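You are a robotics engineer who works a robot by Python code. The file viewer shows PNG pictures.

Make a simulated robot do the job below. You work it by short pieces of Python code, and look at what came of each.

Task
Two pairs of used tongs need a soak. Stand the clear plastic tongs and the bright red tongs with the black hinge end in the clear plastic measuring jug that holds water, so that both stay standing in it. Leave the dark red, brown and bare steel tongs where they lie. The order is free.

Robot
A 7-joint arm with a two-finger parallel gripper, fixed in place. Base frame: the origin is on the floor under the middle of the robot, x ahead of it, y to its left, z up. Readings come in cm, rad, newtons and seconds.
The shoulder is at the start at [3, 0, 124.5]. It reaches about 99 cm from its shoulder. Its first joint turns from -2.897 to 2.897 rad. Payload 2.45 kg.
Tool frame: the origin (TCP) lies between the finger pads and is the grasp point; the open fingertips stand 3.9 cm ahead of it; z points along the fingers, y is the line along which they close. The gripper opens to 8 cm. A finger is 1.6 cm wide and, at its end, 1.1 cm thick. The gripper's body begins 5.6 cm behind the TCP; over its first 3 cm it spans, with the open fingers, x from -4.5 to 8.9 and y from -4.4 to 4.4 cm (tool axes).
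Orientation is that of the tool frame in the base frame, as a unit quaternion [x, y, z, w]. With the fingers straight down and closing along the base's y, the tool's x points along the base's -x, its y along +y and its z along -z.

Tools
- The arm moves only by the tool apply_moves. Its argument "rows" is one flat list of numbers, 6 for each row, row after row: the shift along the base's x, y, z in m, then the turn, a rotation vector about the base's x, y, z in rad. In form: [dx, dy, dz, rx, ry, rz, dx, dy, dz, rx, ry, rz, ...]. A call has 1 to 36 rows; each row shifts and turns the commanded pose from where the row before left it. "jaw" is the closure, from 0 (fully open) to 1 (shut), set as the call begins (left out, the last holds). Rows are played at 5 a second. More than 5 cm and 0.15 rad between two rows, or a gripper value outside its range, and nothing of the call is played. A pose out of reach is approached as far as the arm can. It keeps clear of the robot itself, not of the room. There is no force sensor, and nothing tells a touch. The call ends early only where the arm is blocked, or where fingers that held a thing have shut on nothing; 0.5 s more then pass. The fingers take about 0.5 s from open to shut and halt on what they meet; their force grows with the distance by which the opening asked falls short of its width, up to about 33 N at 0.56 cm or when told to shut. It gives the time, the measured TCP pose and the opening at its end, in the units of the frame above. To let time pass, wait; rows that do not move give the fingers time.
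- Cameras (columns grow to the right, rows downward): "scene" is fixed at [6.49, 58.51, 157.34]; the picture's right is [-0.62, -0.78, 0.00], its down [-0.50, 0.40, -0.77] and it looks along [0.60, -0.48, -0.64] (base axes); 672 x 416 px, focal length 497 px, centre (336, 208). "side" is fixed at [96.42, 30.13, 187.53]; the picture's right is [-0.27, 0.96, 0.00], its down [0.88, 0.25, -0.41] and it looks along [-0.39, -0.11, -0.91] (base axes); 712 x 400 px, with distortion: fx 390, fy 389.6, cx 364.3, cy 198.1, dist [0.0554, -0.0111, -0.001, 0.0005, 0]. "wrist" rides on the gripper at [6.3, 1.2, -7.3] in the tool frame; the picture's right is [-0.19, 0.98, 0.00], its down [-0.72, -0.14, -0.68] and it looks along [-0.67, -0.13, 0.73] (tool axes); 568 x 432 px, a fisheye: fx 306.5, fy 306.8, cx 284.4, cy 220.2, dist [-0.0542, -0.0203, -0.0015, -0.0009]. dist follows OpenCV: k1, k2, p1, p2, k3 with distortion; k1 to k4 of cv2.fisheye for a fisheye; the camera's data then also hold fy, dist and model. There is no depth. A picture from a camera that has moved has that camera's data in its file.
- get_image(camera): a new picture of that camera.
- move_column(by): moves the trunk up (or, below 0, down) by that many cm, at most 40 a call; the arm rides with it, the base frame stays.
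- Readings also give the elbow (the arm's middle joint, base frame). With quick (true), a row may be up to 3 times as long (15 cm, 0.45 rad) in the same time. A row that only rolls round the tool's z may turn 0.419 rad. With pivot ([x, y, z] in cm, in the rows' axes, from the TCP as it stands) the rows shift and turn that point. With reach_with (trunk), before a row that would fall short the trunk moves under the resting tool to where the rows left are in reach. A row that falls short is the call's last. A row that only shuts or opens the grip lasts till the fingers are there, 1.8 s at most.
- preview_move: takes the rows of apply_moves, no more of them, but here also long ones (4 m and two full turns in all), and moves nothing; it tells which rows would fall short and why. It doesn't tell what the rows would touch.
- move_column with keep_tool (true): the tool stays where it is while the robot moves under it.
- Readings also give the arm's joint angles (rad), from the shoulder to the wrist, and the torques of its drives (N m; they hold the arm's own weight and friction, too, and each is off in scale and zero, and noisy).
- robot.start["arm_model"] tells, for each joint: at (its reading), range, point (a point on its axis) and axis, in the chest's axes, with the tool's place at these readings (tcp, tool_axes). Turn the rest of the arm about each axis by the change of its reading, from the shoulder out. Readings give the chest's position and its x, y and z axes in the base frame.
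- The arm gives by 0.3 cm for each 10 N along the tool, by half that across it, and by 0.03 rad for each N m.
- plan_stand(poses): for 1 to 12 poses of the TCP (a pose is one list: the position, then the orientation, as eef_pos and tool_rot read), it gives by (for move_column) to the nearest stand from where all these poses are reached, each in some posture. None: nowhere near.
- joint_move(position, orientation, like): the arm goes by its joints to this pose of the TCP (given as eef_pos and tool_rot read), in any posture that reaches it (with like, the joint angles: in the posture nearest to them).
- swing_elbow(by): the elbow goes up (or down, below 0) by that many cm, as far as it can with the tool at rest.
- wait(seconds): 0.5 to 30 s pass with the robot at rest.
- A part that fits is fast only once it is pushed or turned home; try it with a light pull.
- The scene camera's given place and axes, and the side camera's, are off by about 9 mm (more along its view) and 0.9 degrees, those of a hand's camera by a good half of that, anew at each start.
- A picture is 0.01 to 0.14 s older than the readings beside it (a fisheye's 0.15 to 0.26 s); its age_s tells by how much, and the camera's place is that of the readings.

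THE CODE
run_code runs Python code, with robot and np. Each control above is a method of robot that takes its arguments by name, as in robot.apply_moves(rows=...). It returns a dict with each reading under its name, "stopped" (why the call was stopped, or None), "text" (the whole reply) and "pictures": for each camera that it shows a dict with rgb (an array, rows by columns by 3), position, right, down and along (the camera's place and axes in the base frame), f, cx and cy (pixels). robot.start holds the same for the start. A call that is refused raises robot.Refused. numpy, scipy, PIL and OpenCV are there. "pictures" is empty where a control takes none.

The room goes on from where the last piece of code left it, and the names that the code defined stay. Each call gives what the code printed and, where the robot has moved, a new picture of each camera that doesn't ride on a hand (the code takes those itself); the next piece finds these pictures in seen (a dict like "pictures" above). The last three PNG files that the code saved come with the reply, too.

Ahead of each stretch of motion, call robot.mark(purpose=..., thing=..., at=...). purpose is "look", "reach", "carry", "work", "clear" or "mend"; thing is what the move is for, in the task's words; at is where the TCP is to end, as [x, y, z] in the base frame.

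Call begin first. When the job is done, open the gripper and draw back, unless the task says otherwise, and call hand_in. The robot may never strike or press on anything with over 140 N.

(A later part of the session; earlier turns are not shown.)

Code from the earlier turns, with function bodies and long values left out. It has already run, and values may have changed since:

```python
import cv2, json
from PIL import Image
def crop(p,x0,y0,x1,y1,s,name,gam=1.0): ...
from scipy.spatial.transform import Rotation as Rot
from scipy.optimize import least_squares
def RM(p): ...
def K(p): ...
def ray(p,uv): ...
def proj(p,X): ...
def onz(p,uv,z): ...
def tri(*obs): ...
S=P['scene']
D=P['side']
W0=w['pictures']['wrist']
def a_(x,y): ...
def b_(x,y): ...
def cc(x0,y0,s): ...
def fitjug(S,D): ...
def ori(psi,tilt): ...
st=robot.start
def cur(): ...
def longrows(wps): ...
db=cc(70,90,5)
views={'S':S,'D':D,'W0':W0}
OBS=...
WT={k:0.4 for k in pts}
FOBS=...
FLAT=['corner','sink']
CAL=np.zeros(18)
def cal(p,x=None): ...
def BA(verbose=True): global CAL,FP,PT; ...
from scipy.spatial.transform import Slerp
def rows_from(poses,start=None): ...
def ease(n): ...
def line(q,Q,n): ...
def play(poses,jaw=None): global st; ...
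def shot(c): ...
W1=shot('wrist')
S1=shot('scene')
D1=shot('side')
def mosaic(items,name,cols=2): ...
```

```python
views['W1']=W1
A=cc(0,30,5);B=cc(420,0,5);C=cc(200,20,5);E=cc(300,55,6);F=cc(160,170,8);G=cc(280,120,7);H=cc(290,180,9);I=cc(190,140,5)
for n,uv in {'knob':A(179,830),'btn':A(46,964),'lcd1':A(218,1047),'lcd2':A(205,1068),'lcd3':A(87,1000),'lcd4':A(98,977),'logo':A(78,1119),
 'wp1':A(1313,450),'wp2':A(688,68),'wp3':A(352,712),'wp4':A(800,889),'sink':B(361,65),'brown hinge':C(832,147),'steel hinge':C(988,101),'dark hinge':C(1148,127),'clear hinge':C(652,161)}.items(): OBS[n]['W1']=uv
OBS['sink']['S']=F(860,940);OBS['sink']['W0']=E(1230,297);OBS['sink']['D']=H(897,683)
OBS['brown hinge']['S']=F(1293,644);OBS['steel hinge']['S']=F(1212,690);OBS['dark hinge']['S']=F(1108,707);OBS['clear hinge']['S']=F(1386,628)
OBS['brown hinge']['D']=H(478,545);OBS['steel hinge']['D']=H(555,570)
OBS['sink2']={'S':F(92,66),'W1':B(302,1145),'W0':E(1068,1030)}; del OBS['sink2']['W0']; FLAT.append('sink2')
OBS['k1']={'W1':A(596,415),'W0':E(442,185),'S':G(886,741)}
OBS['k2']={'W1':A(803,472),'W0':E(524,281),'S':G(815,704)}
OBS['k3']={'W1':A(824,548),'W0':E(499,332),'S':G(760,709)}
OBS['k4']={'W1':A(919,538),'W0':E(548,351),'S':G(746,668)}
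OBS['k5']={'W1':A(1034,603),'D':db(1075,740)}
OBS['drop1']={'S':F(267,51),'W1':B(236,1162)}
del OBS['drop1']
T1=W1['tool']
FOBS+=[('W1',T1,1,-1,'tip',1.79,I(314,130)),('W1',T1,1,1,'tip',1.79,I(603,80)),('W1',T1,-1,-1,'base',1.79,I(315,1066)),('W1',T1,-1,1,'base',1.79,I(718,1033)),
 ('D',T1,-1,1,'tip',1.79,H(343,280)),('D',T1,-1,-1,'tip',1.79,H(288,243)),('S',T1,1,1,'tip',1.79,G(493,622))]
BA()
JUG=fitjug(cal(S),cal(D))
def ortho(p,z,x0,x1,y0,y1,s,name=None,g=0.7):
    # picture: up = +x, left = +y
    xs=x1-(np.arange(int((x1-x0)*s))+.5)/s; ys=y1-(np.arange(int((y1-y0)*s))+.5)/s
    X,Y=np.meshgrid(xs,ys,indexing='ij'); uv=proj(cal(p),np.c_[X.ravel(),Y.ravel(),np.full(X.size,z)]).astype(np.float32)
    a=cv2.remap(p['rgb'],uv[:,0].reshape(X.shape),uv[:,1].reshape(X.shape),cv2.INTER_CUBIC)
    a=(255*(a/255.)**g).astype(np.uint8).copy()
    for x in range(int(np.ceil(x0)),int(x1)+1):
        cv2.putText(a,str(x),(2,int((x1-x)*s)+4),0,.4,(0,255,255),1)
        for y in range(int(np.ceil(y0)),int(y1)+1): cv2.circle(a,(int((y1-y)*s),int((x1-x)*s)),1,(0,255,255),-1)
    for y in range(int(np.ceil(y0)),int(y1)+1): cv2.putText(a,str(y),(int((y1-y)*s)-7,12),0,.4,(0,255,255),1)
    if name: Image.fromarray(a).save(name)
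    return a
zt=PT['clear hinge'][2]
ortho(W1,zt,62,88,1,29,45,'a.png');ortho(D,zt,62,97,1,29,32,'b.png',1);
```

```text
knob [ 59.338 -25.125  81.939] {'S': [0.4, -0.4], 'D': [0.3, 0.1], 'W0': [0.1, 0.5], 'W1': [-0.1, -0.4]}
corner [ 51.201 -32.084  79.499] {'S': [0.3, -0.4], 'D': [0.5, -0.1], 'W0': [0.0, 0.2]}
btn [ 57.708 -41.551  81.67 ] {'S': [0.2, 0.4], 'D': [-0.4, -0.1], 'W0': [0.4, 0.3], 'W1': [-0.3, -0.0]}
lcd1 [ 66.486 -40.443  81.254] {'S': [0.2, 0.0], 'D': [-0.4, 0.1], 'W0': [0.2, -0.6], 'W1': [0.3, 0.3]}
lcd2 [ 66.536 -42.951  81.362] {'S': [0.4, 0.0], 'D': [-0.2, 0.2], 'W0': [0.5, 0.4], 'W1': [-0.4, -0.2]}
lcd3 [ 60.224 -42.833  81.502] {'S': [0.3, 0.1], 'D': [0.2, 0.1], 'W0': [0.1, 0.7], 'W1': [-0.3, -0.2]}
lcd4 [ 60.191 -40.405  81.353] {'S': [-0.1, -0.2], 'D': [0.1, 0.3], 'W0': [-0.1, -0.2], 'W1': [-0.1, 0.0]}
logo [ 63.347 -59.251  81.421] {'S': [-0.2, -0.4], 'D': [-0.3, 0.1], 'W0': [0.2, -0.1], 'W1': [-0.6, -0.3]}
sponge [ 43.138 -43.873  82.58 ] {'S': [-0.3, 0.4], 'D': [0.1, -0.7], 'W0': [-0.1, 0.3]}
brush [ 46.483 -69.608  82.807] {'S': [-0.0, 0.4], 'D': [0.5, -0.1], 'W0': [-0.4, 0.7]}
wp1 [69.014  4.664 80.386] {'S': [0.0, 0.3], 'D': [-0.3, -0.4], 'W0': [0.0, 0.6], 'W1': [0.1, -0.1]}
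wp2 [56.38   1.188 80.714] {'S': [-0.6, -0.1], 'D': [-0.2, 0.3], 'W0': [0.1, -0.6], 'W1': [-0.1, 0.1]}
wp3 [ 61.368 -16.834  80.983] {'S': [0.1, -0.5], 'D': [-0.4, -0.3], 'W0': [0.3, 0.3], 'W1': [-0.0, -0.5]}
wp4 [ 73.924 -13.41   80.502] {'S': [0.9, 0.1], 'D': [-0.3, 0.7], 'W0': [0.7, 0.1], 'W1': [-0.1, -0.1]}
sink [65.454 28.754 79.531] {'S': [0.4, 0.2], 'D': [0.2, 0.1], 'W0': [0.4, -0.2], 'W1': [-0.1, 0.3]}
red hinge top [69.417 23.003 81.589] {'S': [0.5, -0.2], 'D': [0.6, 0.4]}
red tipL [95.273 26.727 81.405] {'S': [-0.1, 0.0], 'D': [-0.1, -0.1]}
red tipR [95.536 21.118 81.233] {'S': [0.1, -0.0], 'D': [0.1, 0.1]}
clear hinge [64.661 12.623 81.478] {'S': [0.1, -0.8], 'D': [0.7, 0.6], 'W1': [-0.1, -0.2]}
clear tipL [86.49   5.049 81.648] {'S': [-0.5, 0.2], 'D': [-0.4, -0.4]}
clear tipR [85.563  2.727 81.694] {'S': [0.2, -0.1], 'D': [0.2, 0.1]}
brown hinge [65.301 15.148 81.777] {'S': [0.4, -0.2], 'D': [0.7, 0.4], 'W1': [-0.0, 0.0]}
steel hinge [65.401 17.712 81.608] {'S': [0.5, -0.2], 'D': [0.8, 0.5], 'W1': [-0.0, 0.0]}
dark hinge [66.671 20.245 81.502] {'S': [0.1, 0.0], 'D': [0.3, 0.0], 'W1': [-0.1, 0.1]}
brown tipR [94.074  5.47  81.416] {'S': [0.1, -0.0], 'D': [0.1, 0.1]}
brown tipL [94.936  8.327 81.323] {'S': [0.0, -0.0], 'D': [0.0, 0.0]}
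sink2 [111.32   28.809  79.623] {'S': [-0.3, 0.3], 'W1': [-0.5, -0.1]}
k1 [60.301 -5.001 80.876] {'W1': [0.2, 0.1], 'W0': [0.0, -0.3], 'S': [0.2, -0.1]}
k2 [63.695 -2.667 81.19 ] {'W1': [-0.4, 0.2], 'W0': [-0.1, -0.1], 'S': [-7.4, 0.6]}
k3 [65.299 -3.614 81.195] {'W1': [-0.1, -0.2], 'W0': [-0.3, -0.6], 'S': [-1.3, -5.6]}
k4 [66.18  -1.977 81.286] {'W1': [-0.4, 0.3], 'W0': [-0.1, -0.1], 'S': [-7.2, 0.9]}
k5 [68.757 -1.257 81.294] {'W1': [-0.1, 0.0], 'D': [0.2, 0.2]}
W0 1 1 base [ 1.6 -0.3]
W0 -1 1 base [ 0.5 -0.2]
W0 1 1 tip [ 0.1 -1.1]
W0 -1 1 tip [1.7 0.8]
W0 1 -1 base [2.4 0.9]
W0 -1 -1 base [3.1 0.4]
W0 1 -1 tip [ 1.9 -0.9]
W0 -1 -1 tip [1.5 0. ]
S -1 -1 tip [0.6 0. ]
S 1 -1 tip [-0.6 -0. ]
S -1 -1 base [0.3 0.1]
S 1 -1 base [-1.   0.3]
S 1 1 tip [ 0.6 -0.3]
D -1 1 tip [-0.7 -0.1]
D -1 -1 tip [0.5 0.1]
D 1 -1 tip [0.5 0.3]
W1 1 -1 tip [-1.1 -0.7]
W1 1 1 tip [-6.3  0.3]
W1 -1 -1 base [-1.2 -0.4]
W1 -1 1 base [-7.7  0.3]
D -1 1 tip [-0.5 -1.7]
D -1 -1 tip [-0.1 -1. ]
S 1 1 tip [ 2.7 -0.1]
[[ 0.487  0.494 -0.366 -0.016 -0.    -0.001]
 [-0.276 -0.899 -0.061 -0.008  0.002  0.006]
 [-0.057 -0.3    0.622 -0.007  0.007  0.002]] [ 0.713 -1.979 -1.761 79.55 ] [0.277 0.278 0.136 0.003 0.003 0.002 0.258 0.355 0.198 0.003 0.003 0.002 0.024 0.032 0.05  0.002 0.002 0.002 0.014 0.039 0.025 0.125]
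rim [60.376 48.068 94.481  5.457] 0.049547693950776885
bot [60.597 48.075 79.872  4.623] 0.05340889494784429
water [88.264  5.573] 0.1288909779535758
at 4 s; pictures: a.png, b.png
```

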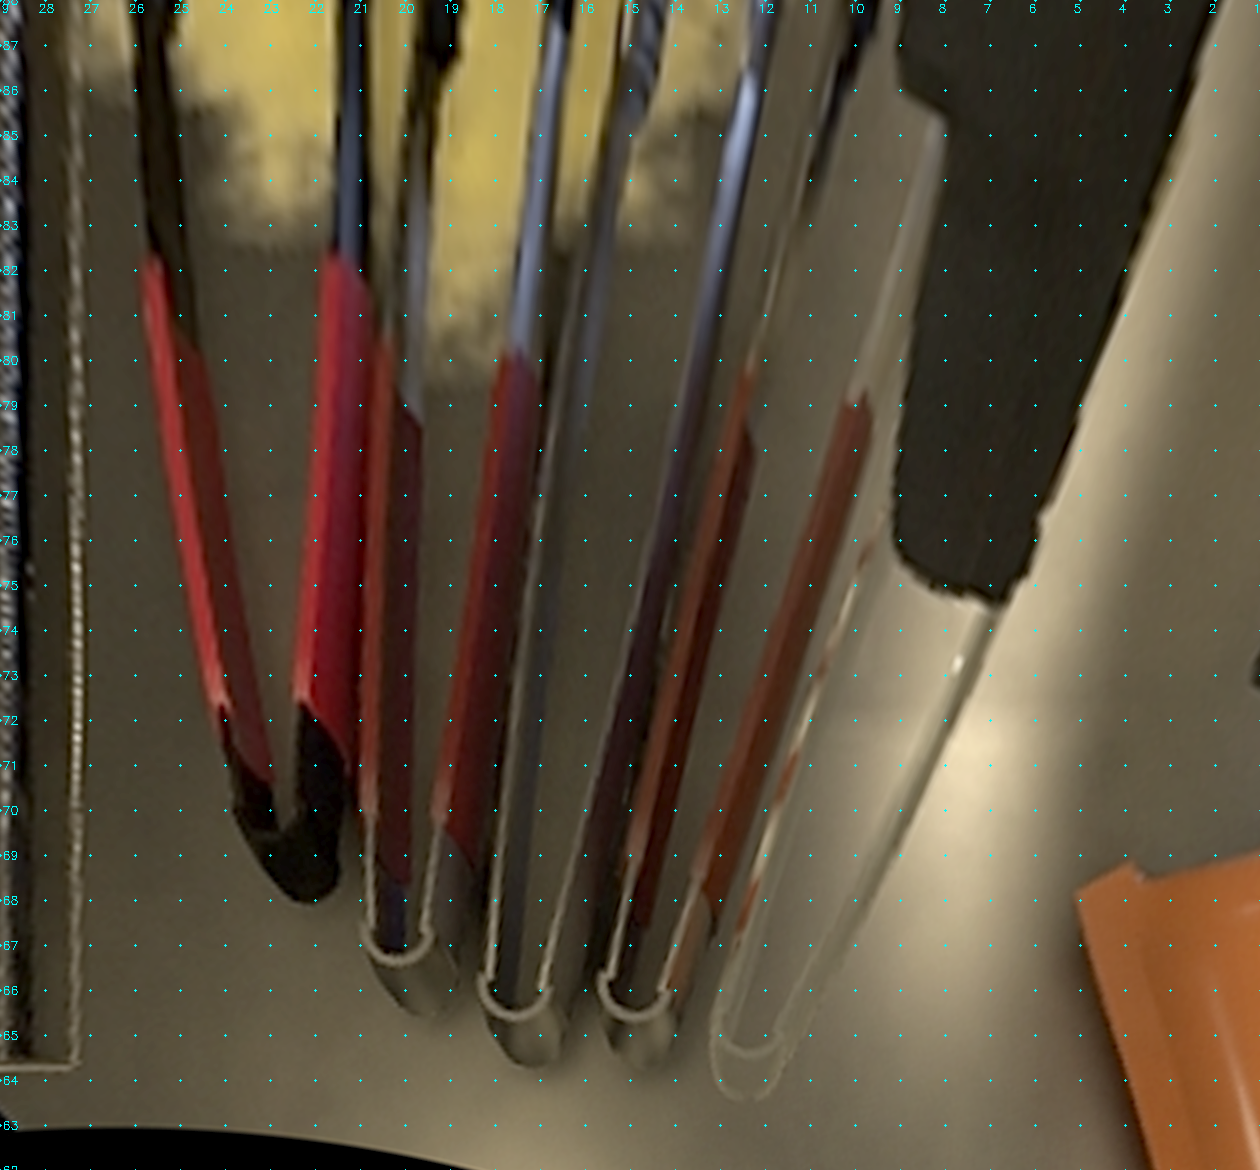

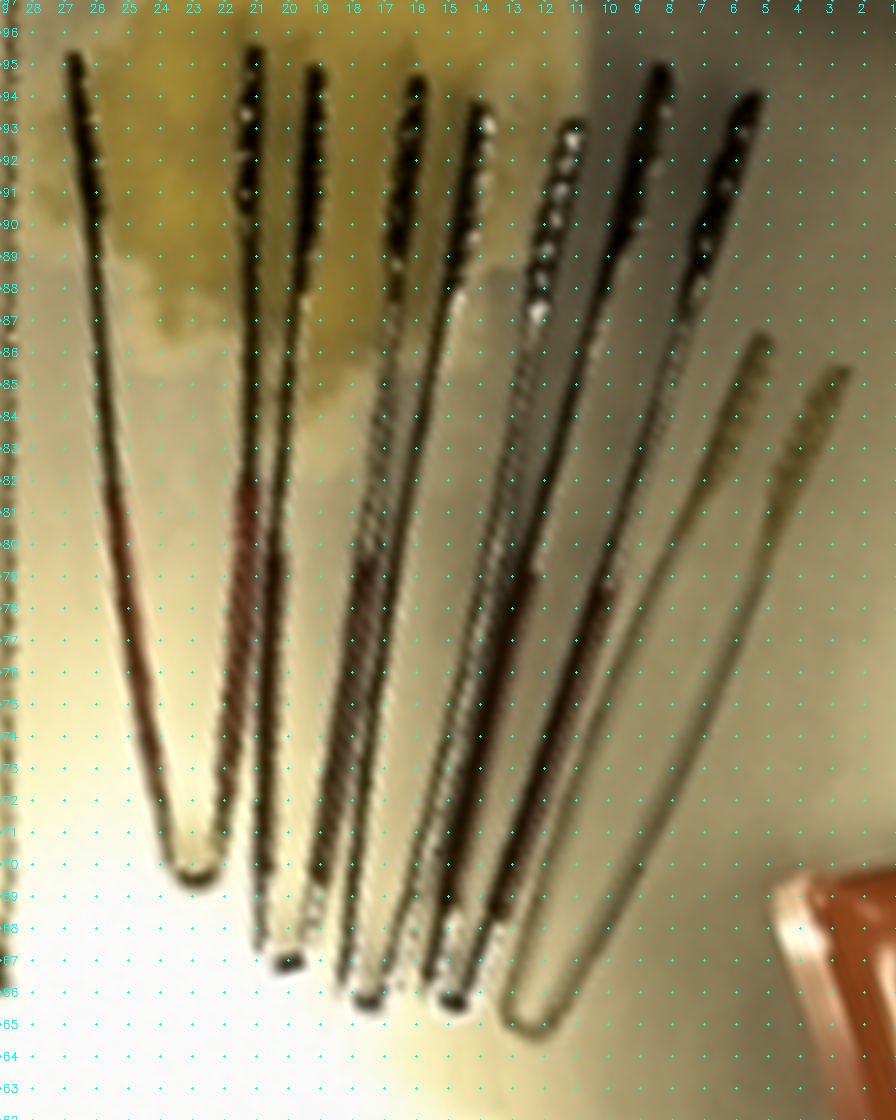

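```python
OBS['k2']['S']=G(760,709);OBS['k3']['S']=G(746,668);OBS['k4']['S']=G(691,673)
FOBS=[f for f in FOBS if not(f[0] in 'SD' and f[5]<4)]
def BA(verbose=True):
    global CAL,PT,FP
    names=list(OBS)
    X0=np.array([tri(*[(cal(views[v]),uv) for v,uv in OBS[n].items()])[0] for n in names])
    def res(x,show=False):
        c=x[:18];fp=x[18:24];X=x[24:].reshape(-1,3)
        V={k:cal(v,c) for k,v in views.items()}
        r=[]
        for i,(sp,sr) in enumerate(((.6,.01),(.6,.01),(.35,.006))):
            r+=list(c[6*i:6*i+3]/np.array([sp,sp,sp*1.5]))+list(c[6*i+3:6*i+6]/sr)
        r+=[(fp[0]-.8)/.05,fp[4]/.15,fp[5]/.3]
        for n,Xi in zip(names,X):
            e={v:(proj(V[v],Xi)[0]-uv) for v,uv in OBS[n].items()}
            for v in e: r+=list(e[v]/0.5*WT.get(n,1))
            if n in FLAT: r.append((Xi[2]-fp[3])/0.1)
            if show: print(n,Xi,{k:np.round(v,1).tolist() for k,v in e.items()})
        for v,T,sx,sy,end,wd,uv in FOBS:
            z=(3.9 if end=='tip' else fp[1])+fp[2]*(8-wd)/2
            e=proj(V[v],T[0]+T[1].apply([sx*fp[0],sy*(wd+(fp[4] if wd>4 else fp[5]))/2,z]))[0]-uv
            r+=list(e/(1.5 if v[0]=='W' else .6))
            if show: print(v,sx,sy,end,np.round(e,1))
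        return np.array(r)
    s=least_squares(res,np.r_[CAL,.8,-1.9,-.57,79.6,0,0,X0.ravel()],loss='soft_l1',f_scale=2,x_scale='jac')
    CAL=s.x[:18];FP=s.x[18:24];PT=dict(zip(names,s.x[24:].reshape(-1,3)))
    if verbose: res(s.x,True)
    sd=np.sqrt(np.diag(np.linalg.inv(s.jac.T@s.jac)))
    print(CAL.reshape(3,6),FP,sd[:24])
BA()
JUG=fitjug(cal(S),cal(D))
zt=PT['clear hinge'][2]
ortho(W1,zt,62,77,5,17,80,'a.png',0.9)
def fingerpts(T,wd):
    zt=3.9+FP[2]*(8-wd)/2; out=[]
    for sy in(1,-1):
        for z in (zt,zt-2):
            out.append([T[0]+T[1].apply([sx*.75,sy*(wd/2+t),z]) for sx,t in((1,0),(-1,0),(-1,1.1),(1,1.1),(1,0))])
    return out
def overlay(p,polys,x0,y0,x1,y1,s,name,g=0.7,cols=None):
    a=p['rgb'][y0:y1,x0:x1].astype(np.float32);a=255*(a/255)**g
    a=np.clip(cv2.resize(a,None,fx=s,fy=s,interpolation=cv2.INTER_CUBIC),0,255).astype(np.uint8).copy()
    for i,pl in enumerate(polys):
        uv=(proj(cal(p),pl)-[x0,y0]+.5)*s-.5
        cv2.polylines(a,[np.round(uv).astype(np.int32)],False,(0,255,255) if cols is None else cols[i],1)
    Image.fromarray(a).save(name)
overlay(W1,fingerpts(T1,1.79),190,120,380,300,5,'b.png',.5)
overlay(D1,fingerpts(T1,1.79),305,180,355,225,16,'c.png',.7)
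```

```text
knob [ 59.203 -25.111  82.035] {'S': [0.3, -0.4], 'D': [0.3, 0.0], 'W0': [0.1, 0.4], 'W1': [-0.1, -0.4]}
corner [ 51.049 -32.066  79.645] {'S': [0.2, -0.5], 'D': [0.6, -0.1], 'W0': [0.0, 0.2]}
btn [ 57.571 -41.558  81.768] {'S': [0.2, 0.4], 'D': [-0.4, -0.1], 'W0': [0.4, 0.3], 'W1': [-0.3, -0.0]}
lcd1 [ 66.355 -40.441  81.343] {'S': [0.1, 0.0], 'D': [-0.4, 0.1], 'W0': [0.2, -0.7], 'W1': [0.2, 0.3]}
lcd2 [ 66.405 -42.951  81.453] {'S': [0.3, 0.0], 'D': [-0.2, 0.2], 'W0': [0.4, 0.3], 'W1': [-0.5, -0.2]}
lcd3 [ 60.088 -42.837  81.599] {'S': [0.2, 0.1], 'D': [0.2, 0.1], 'W0': [0.1, 0.6], 'W1': [-0.3, -0.2]}
lcd4 [ 60.056 -40.408  81.45 ] {'S': [-0.2, -0.2], 'D': [0.0, 0.3], 'W0': [-0.1, -0.2], 'W1': [-0.2, 0.0]}
logo [ 63.211 -59.269  81.522] {'S': [-0.3, -0.3], 'D': [-0.3, 0.1], 'W0': [0.2, -0.1], 'W1': [-0.6, -0.2]}
sponge [ 42.991 -43.867  82.735] {'S': [-0.3, 0.3], 'D': [0.2, -0.6], 'W0': [-0.2, 0.3]}
brush [ 46.328 -69.62   82.982] {'S': [-0.0, 0.4], 'D': [0.6, 0.0], 'W0': [-0.5, 0.7]}
wp1 [68.881  4.71  80.473] {'S': [-0.3, 0.2], 'D': [-0.3, -0.6], 'W0': [-0.0, 0.5], 'W1': [-0.0, -0.1]}
wp2 [56.232  1.229 80.816] {'S': [-0.8, -0.0], 'D': [-0.2, 0.2], 'W0': [0.0, -0.6], 'W1': [-0.1, 0.1]}
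wp3 [ 61.23  -16.812  81.077] {'S': [-0.0, -0.5], 'D': [-0.4, -0.4], 'W0': [0.2, 0.3], 'W1': [-0.0, -0.5]}
wp4 [ 73.799 -13.377  80.584] {'S': [0.6, -0.0], 'D': [-0.4, 0.6], 'W0': [0.7, 0.0], 'W1': [-0.1, -0.1]}
sink [65.289 28.797 79.671] {'S': [0.1, 0.1], 'D': [0.3, -0.3], 'W0': [0.4, -0.2], 'W1': [-0.2, 0.4]}
red hinge top [69.313 22.987 81.573] {'S': [0.3, -0.1], 'D': [0.4, 0.3]}
red tipL [95.178 26.705 81.326] {'S': [-0.4, 0.1], 'D': [-0.3, -0.2]}
red tipR [95.435 21.1   81.163] {'S': [-0.1, 0.0], 'D': [-0.1, -0.1]}
clear hinge [64.531 12.677 81.555] {'S': [-0.2, -0.8], 'D': [0.7, 0.4], 'W1': [-0.2, -0.2]}
clear tipL [86.382  5.041 81.615] {'S': [-0.7, 0.3], 'D': [-0.6, -0.5]}
clear tipR [85.452  2.719 81.666] {'S': [-0.0, 0.0], 'D': [-0.0, -0.0]}
brown hinge [65.166 15.208 81.864] {'S': [0.1, -0.2], 'D': [0.8, 0.2], 'W1': [-0.1, 0.0]}
steel hinge [65.259 17.774 81.707] {'S': [0.1, -0.2], 'D': [0.9, 0.2], 'W1': [-0.2, 0.0]}
dark hinge [66.525 20.306 81.609] {'S': [-0.3, -0.0], 'D': [0.4, -0.3], 'W1': [-0.2, 0.1]}
brown tipR [93.963  5.465 81.37 ] {'S': [-0.1, 0.0], 'D': [-0.1, -0.1]}
brown tipL [94.826  8.32  81.272] {'S': [-0.2, 0.1], 'D': [-0.2, -0.1]}
sink2 [110.882  28.818  79.789] {'S': [-0.4, 0.2], 'W1': [-0.5, -0.2]}
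k1 [60.154 -4.964 80.98 ] {'W1': [0.1, 0.1], 'W0': [-0.0, -0.3], 'S': [0.1, -0.1]}
k2 [63.575 -2.596 81.267] {'W1': [0.1, 0.0], 'W0': [-0.0, -0.1], 'S': [0.1, -0.1]}
k3 [65.189 -3.537 81.348] {'W1': [0.2, 0.2], 'W0': [-0.0, -0.4], 'S': [0.3, 0.1]}
k4 [66.075 -1.905 81.353] {'W1': [0.1, 0.1], 'W0': [0.0, -0.1], 'S': [0.3, 0.2]}
k5 [68.653 -1.235 81.351] {'W1': [-0.0, 0.0], 'D': [0.1, 0.1]}
W0 1 1 base [ 2.4 -1. ]
W0 -1 1 base [ 1.  -0.2]
W0 1 1 tip [ 0.8 -1.1]
W0 -1 1 tip [2.3 1.3]
W0 1 -1 base [2.  0.5]
W0 -1 -1 base [3.2 0.5]
W0 1 -1 tip [ 1.5 -0.7]
W0 -1 -1 tip [1.4 0.6]
S -1 -1 tip [0.5 0.1]
S 1 -1 tip [-0.5  0.2]
S -1 -1 base [ 0.4 -0.2]
S 1 -1 base [-0.6  0.1]
S 1 1 tip [0.2 0.1]
D -1 1 tip [-0.4  0. ]
D -1 -1 tip [0.2 0.1]
D 1 -1 tip [0.3 0.1]
W1 1 -1 tip [-3.4 -0.1]
W1 1 1 tip [-3.5  0.1]
W1 -1 -1 base [-4. -0.]
W1 -1 1 base [-3.6  0.1]
[[ 0.369  0.488 -0.384 -0.016  0.002 -0.003]
 [-0.203 -0.24  -0.135 -0.001  0.002  0.006]
 [-0.071 -0.255  0.42  -0.006  0.007  0.002]] [ 0.738 -2.059 -0.582 79.7    0.174  0.203] [0.275 0.309 0.139 0.003 0.003 0.002 0.272 0.361 0.203 0.003 0.003 0.002 0.03  0.042 0.102 0.002 0.002 0.002 0.021 0.058 0.013 0.143 0.075 0.082]
rim [60.343 48.09  94.41   5.459] 0.04679854522425219
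bot [60.507 48.079 79.864  4.628] 0.04447053943744147
water [88.181  5.577] 0.12060225419396908
at 4 s; pictures: a.png, b.png, c.png
```

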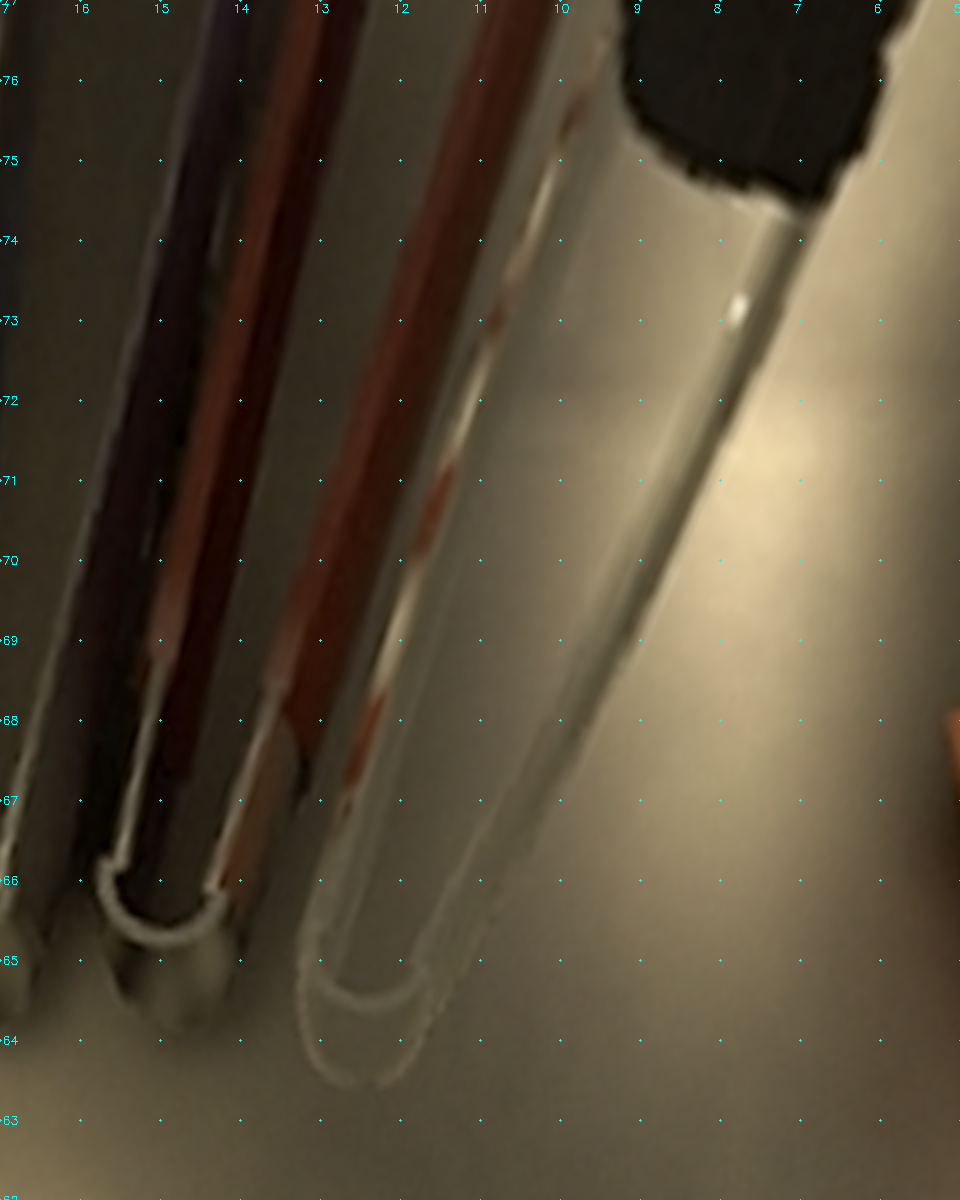

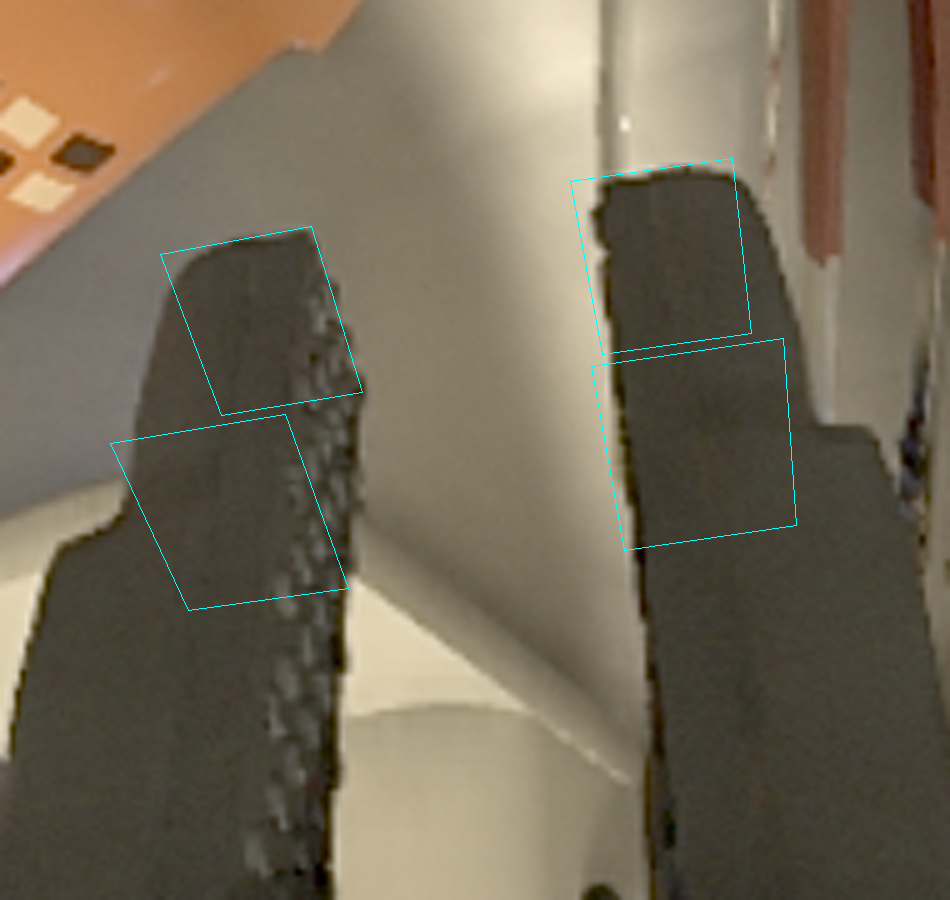

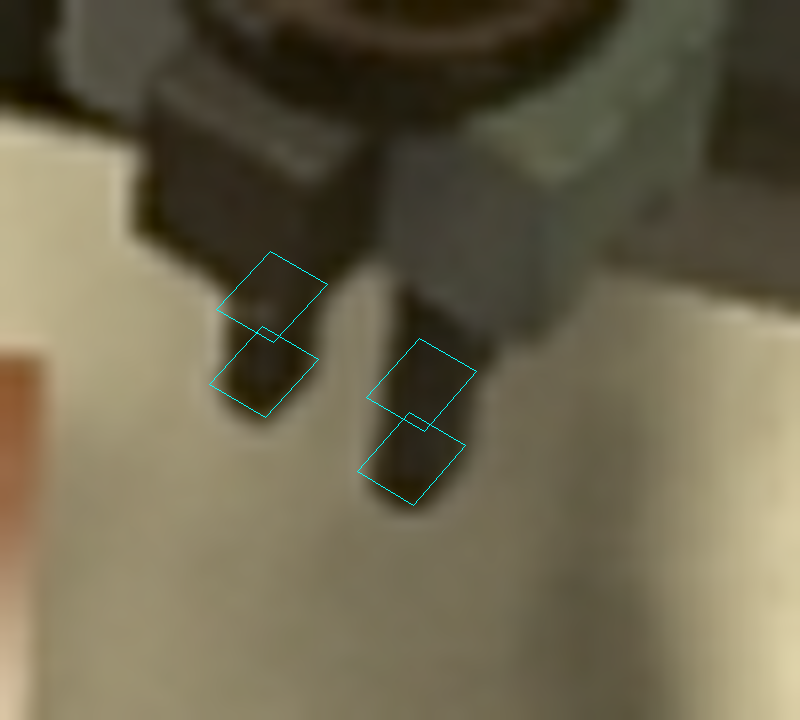

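```python
def ztip(wd): return 3.9-0.58*(8-wd)/2
Rg=ori(-25,28); zax=Rg.apply([0,0,1]); yax=Rg.apply([0,1,0])
tipc=np.array([70.0,9.25,80.25])-0.22*yax
Pg=tipc-ztip(1.45)*zax
print(Pg)
robot.mark(purpose='reach',thing='clear plastic tongs',at=[float(v) for v in Pg])
play(line(Pg-3.5*zax,Rg,8),jaw=0.82)
W2=shot('wrist');S2=shot('scene');D2=shot('side')
crop(W2,0,0,568,432,2.4,'a.png',0.7)
armO=[[66.0,11.25,81.55],[68,10.25,81.55],[70,9.25,81.55],[72,8.3,81.55],[73.2,7.75,81.55]]
armI=[[66,12.9,81.55],[68,12.35,81.55],[70,11.8,81.55],[72,11.12,81.55],[74,10.4,81.55]]
overlay(W2,fingerpts(W2['tool'],st['width'])+[armO,armI],180,0,420,260,4.5,'b.png',.6)
crop(S2,280,160,400,270,9,'c.png',0.7)
```

```text
[69.056  9.448 82.016]
t: 5.6
eef_pos: [67.74, 10.27, 85.09]
tool_rot: [0.212, 0.947, -0.056, 0.236]
width: 1.42
joint angles: [-0.55, 1.251, -0.426, 1.536, 0.258, 0.075, 0.658]
joint torques: [0.29, -43.33, -4.32, -5.25, 0.04, -0.78, -0.06]
elbow: [37.79, 19.08, 133.76]
joints allow a turn about the tool's z of: [3.316, -5.061]
trunk travel left (down, up): [-27.3, 26.7]
chest position: [-0.03, -0.1, 124.45]
chest axes: [[1.0, -0.0002, -0.0003], [0.0002, 1.0, -0.0002], [0.0003, 0.0002, 1.0]] None
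at 6 s; pictures: scene, side, a.png, b.png, c.png
```

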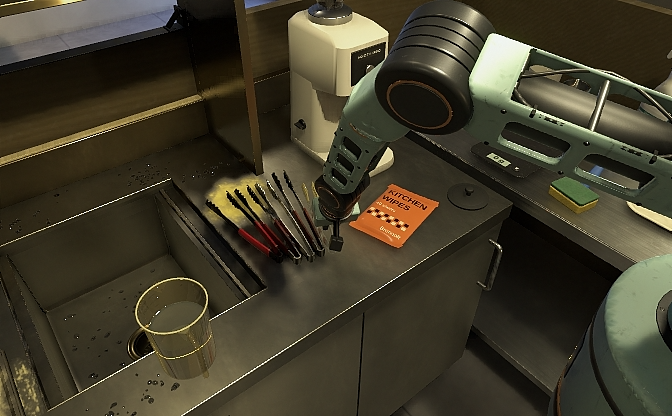

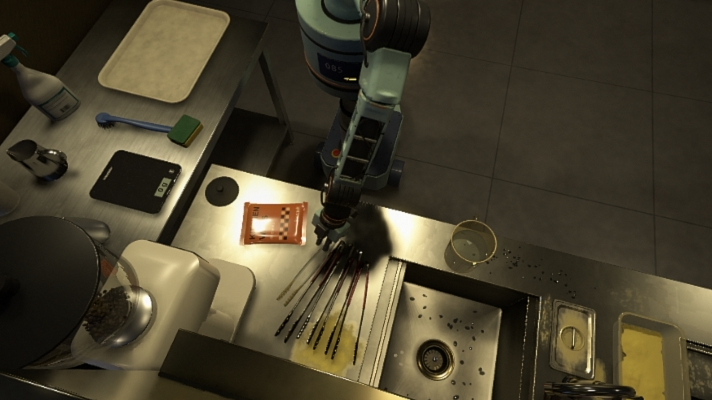

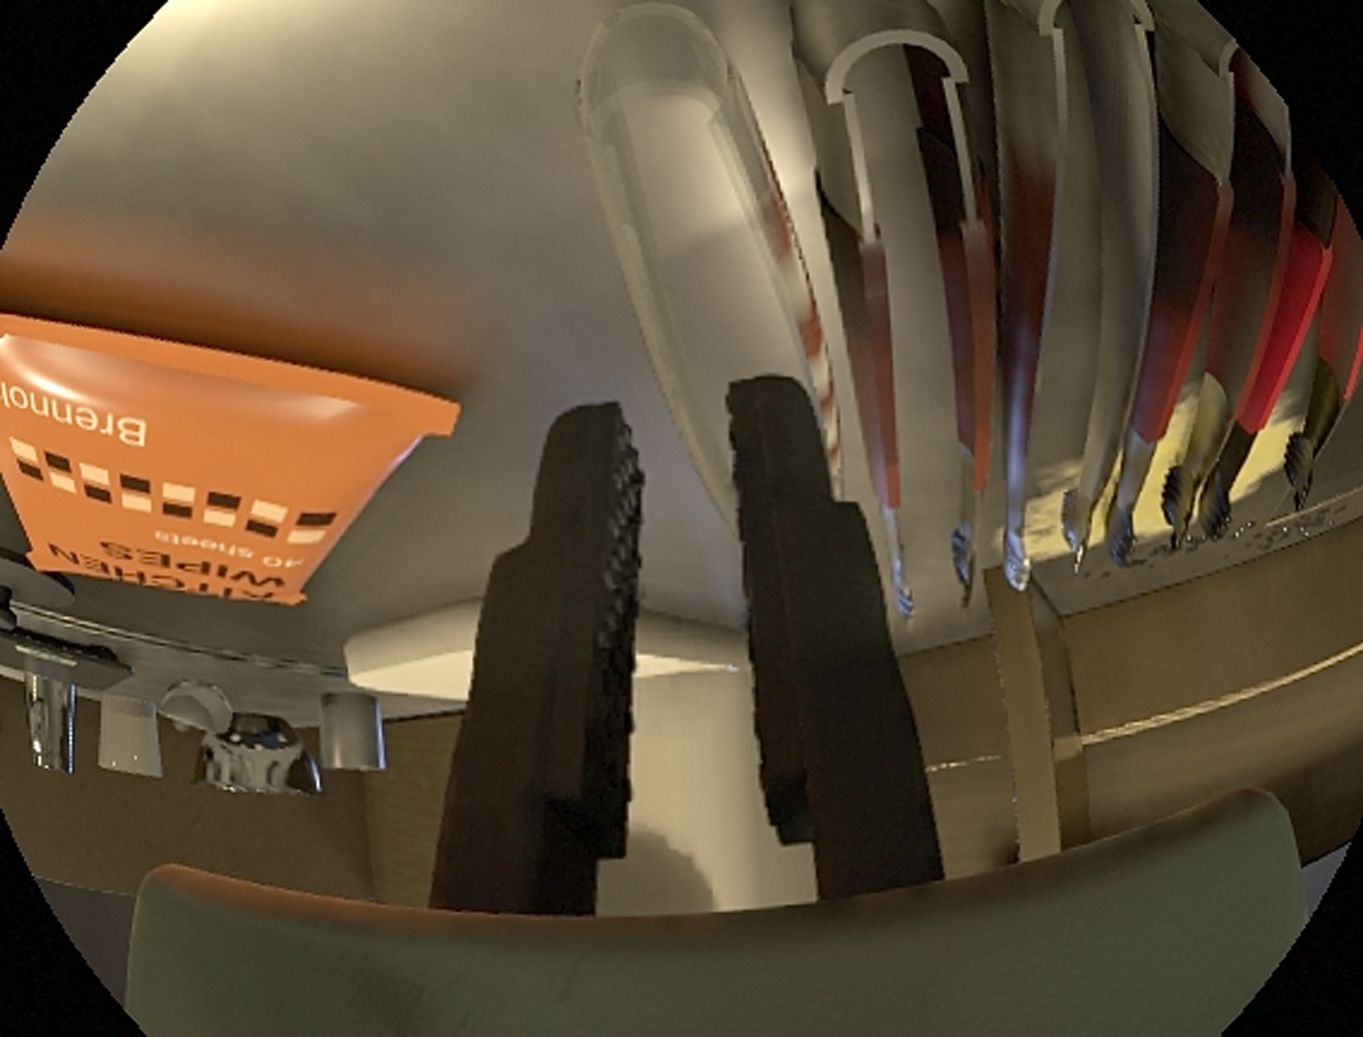

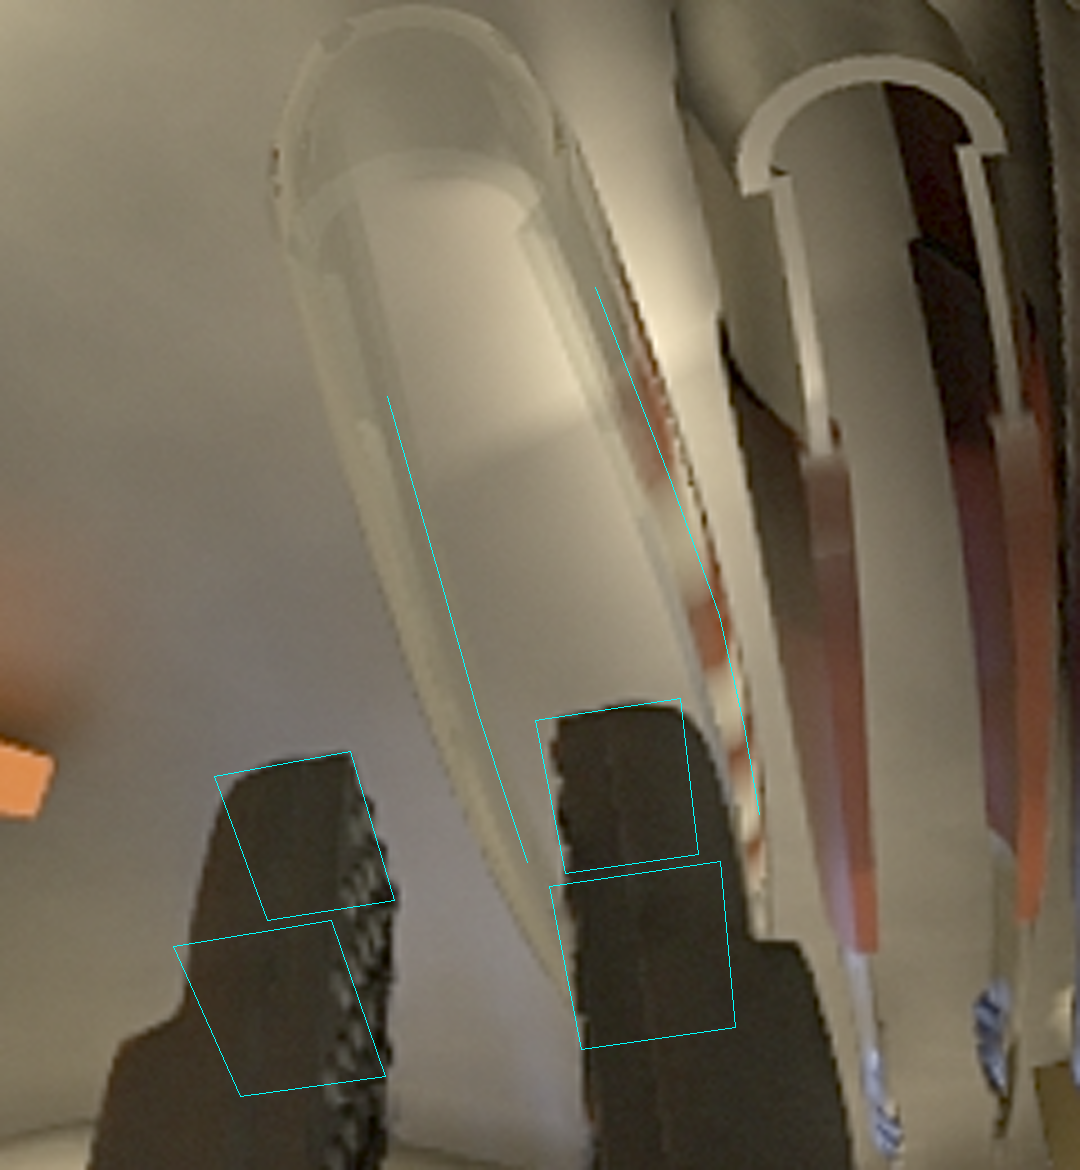

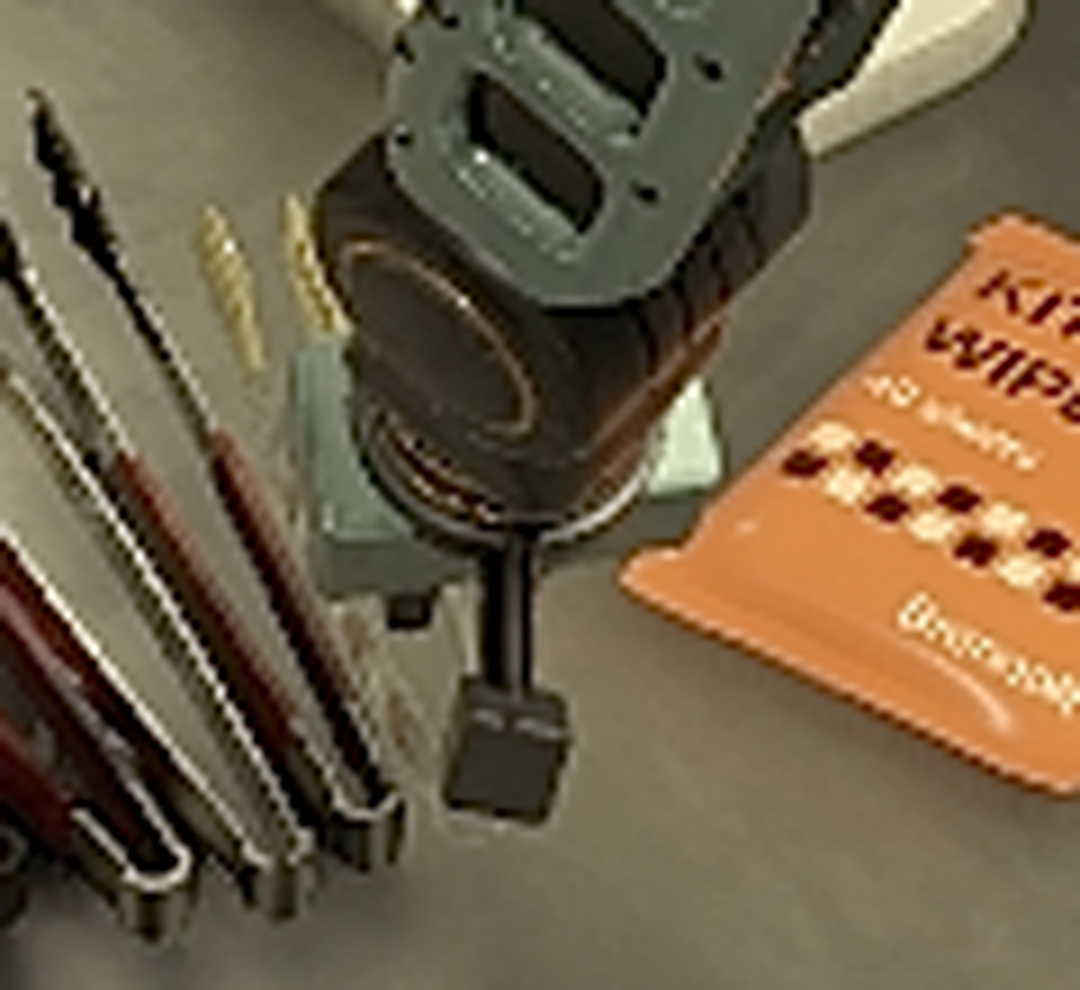

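```python
views['W2']=W2
A2=cc(0,0,2.4);B2=cc(180,0,4.5)
for n,uv in {'k1':A2(29,470),'k2':A2(135,483),'k3':A2(177,511),'k4':A2(223,500),'k5':A2(316,519),'wp1':A2(460,404)}.items(): OBS[n]['W2']=uv
OBS['b1']={'W1':C(790,191),'W2':B2(782,178)}
OBS['b2']={'W1':C(867,184),'W2':B2(968,147)}
OBS['b3']={'W1':C(780,760),'W2':B2(862,952)}
OBS['st1']={'W1':C(952,143),'W2':A2(1059,29)}
OBS['st2']={'W1':C(1023,139),'W2':A2(1141,26)}
BA(False)
for n in ['b1','b2','b3','st1','st2','k5','wp1','clear hinge']:
    print(n,PT[n],{v:np.round(proj(cal(views[v]),PT[n])[0]-uv,1).tolist() for v,uv in OBS[n].items()})
print('clear top',tri((cal(W1),C(652,161)),(cal(W2),B2(425,163))))
print('clear bottom',tri((cal(W1),C(632,104)),(cal(W2),B2(415,15))))
o1=ortho(W1,81.55,62,76,6,16,60,None,0.9);o2=ortho(W2,81.55,62,76,6,16,60,None,0.9)
Image.fromarray(np.hstack([o1,o2])).save('a.png')
JUG=fitjug(cal(S),cal(D))
```

```text
[[ 0.229 -0.055 -0.382 -0.022  0.004 -0.001]
 [-0.384 -0.09  -0.056  0.001  0.005  0.005]
 [-0.062 -0.212  0.39  -0.001  0.007  0.004]] [ 0.741 -2.073 -0.581 79.756  0.184  0.204] [0.238 0.276 0.139 0.003 0.002 0.002 0.258 0.35  0.202 0.003 0.003 0.002 0.026 0.042 0.093 0.002 0.001 0.002 0.021 0.056 0.013 0.133 0.071 0.082]
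b1 [65.627 14.399 81.789] {'W1': [-0.7, -0.3], 'W2': [0.2, 0.1]}
b2 [66.095 15.546 81.599] {'W1': [-0.8, 0.1], 'W2': [0.2, -0.0]}
b3 [78.29  10.116 81.984] {'W1': [-0.7, -0.1], 'W2': [0.4, 0.0]}
st1 [65.703 17.09  81.797] {'W1': [0.1, -0.2], 'W2': [-0.1, 0.1]}
st2 [65.879 18.227 81.86 ] {'W1': [0.3, -1.0], 'W2': [-0.2, 0.3]}
k5 [68.322 -1.    81.589] {'W1': [-0.5, 0.1], 'D': [0.6, -0.5], 'W2': [0.4, -0.1]}
wp1 [68.517  4.807 80.735] {'S': [0.2, 0.0], 'D': [-0.2, -1.4], 'W0': [0.6, 0.3], 'W1': [-1.2, -0.1], 'W2': [0.6, -0.1]}
clear hinge [64.387 12.75  81.688] {'S': [-0.3, -0.9], 'D': [0.7, 0.5], 'W1': [-0.2, -0.3]}
clear top (array([64.39 , 12.756, 81.721]), [np.float64(0.01), np.float64(0.01)])
clear bottom (array([64.381, 12.83 , 79.789]), [np.float64(0.01), np.float64(0.01)])
rim [60.263 48.082 94.706  5.441] 0.047476160538151325
bot [60.385 48.099 80.15   4.602] 0.04207628334064976
water [88.449  5.547] 0.11904172948710416
at 6 s; pictures: a.png
```

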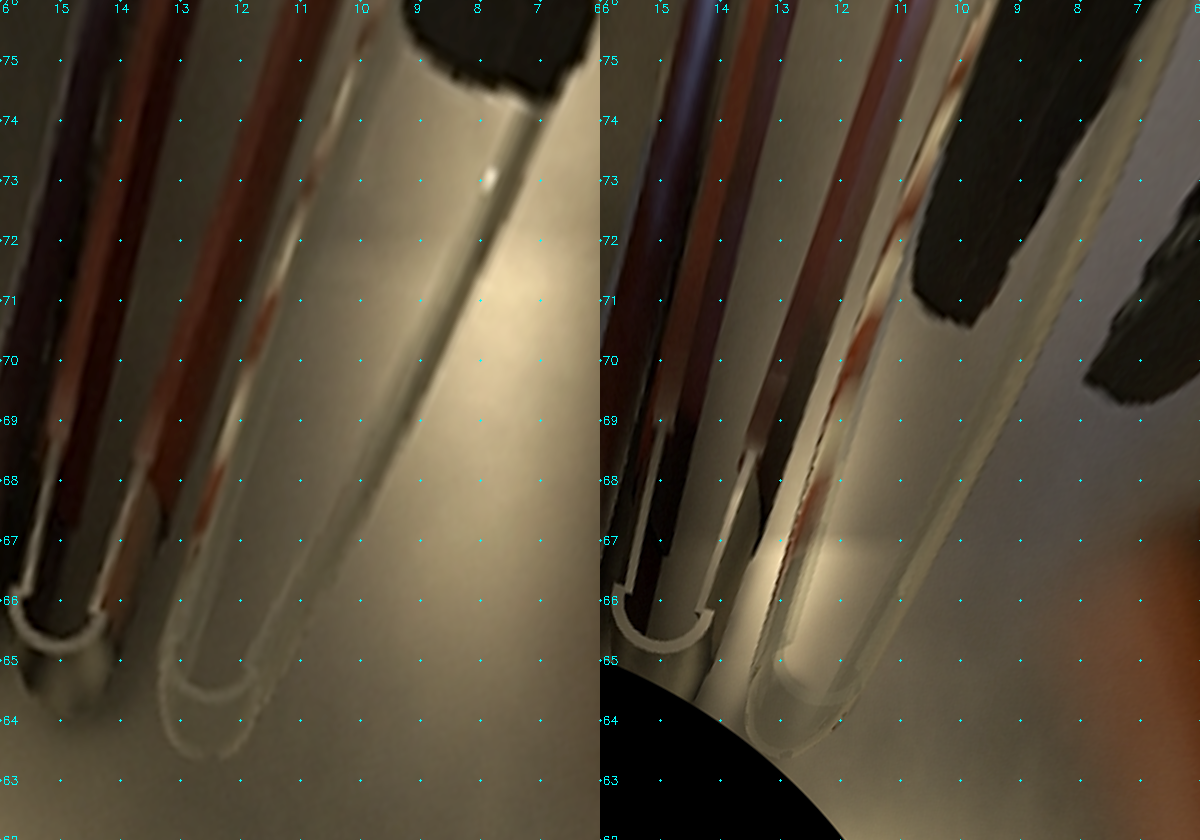

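```python
Pg2=Pg-0.12*yax+[0,0,0.08]
play(line(Pg2,Rg,5))
W3=shot('wrist')
crop(W3,0,0,568,432,2,'a.png',0.7)
st=robot.apply_moves(rows=[0]*6,jaw=1.0);print(st['text'],st['stopped'])
W4=shot('wrist');D4=shot('side')
crop(W4,0,0,568,432,2,'b.png',0.7)
crop(D4,260,210,400,380,6,'c.png',0.8)
```

```text
t: 7.1
eef_pos: [68.89, 9.25, 82.12]
tool_rot: [0.213, 0.946, -0.052, 0.238]
width: 1.42
joint angles: [-0.506, 1.326, -0.407, 1.456, 0.258, 0.063, 0.653]
joint torques: [0.51, -44.14, -4.0, -5.36, 0.0, -0.79, -0.06]
elbow: [38.91, 18.04, 130.97]
joints allow a turn about the tool's z of: [3.316, -5.061]
trunk travel left (down, up): [-27.3, 26.7]
chest position: [-0.02, -0.11, 124.45]
chest axes: [[1.0, -0.0002, -0.0003], [0.0002, 1.0, 0.0], [0.0003, 0.0, 1.0]] None
t: 7.8
eef_pos: [68.91, 9.23, 82.15]
tool_rot: [0.209, 0.948, -0.051, 0.236]
width: 0.47
joint angles: [-0.501, 1.323, -0.401, 1.456, 0.253, 0.059, 0.646]
joint torques: [0.78, -43.49, -3.75, -6.03, 0.01, -0.62, -0.08]
elbow: [39.0, 17.88, 130.79]
joints allow a turn about the tool's z of: [3.316, -5.061]
trunk travel left (down, up): [-27.3, 26.7]
chest position: [-0.01, -0.11, 124.44]
chest axes: [[1.0, -0.0002, -0.0004], [0.0002, 1.0, -0.0001], [0.0004, 0.0001, 1.0]] None
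at 8 s; pictures: scene, side, a.png, b.png, c.png
```

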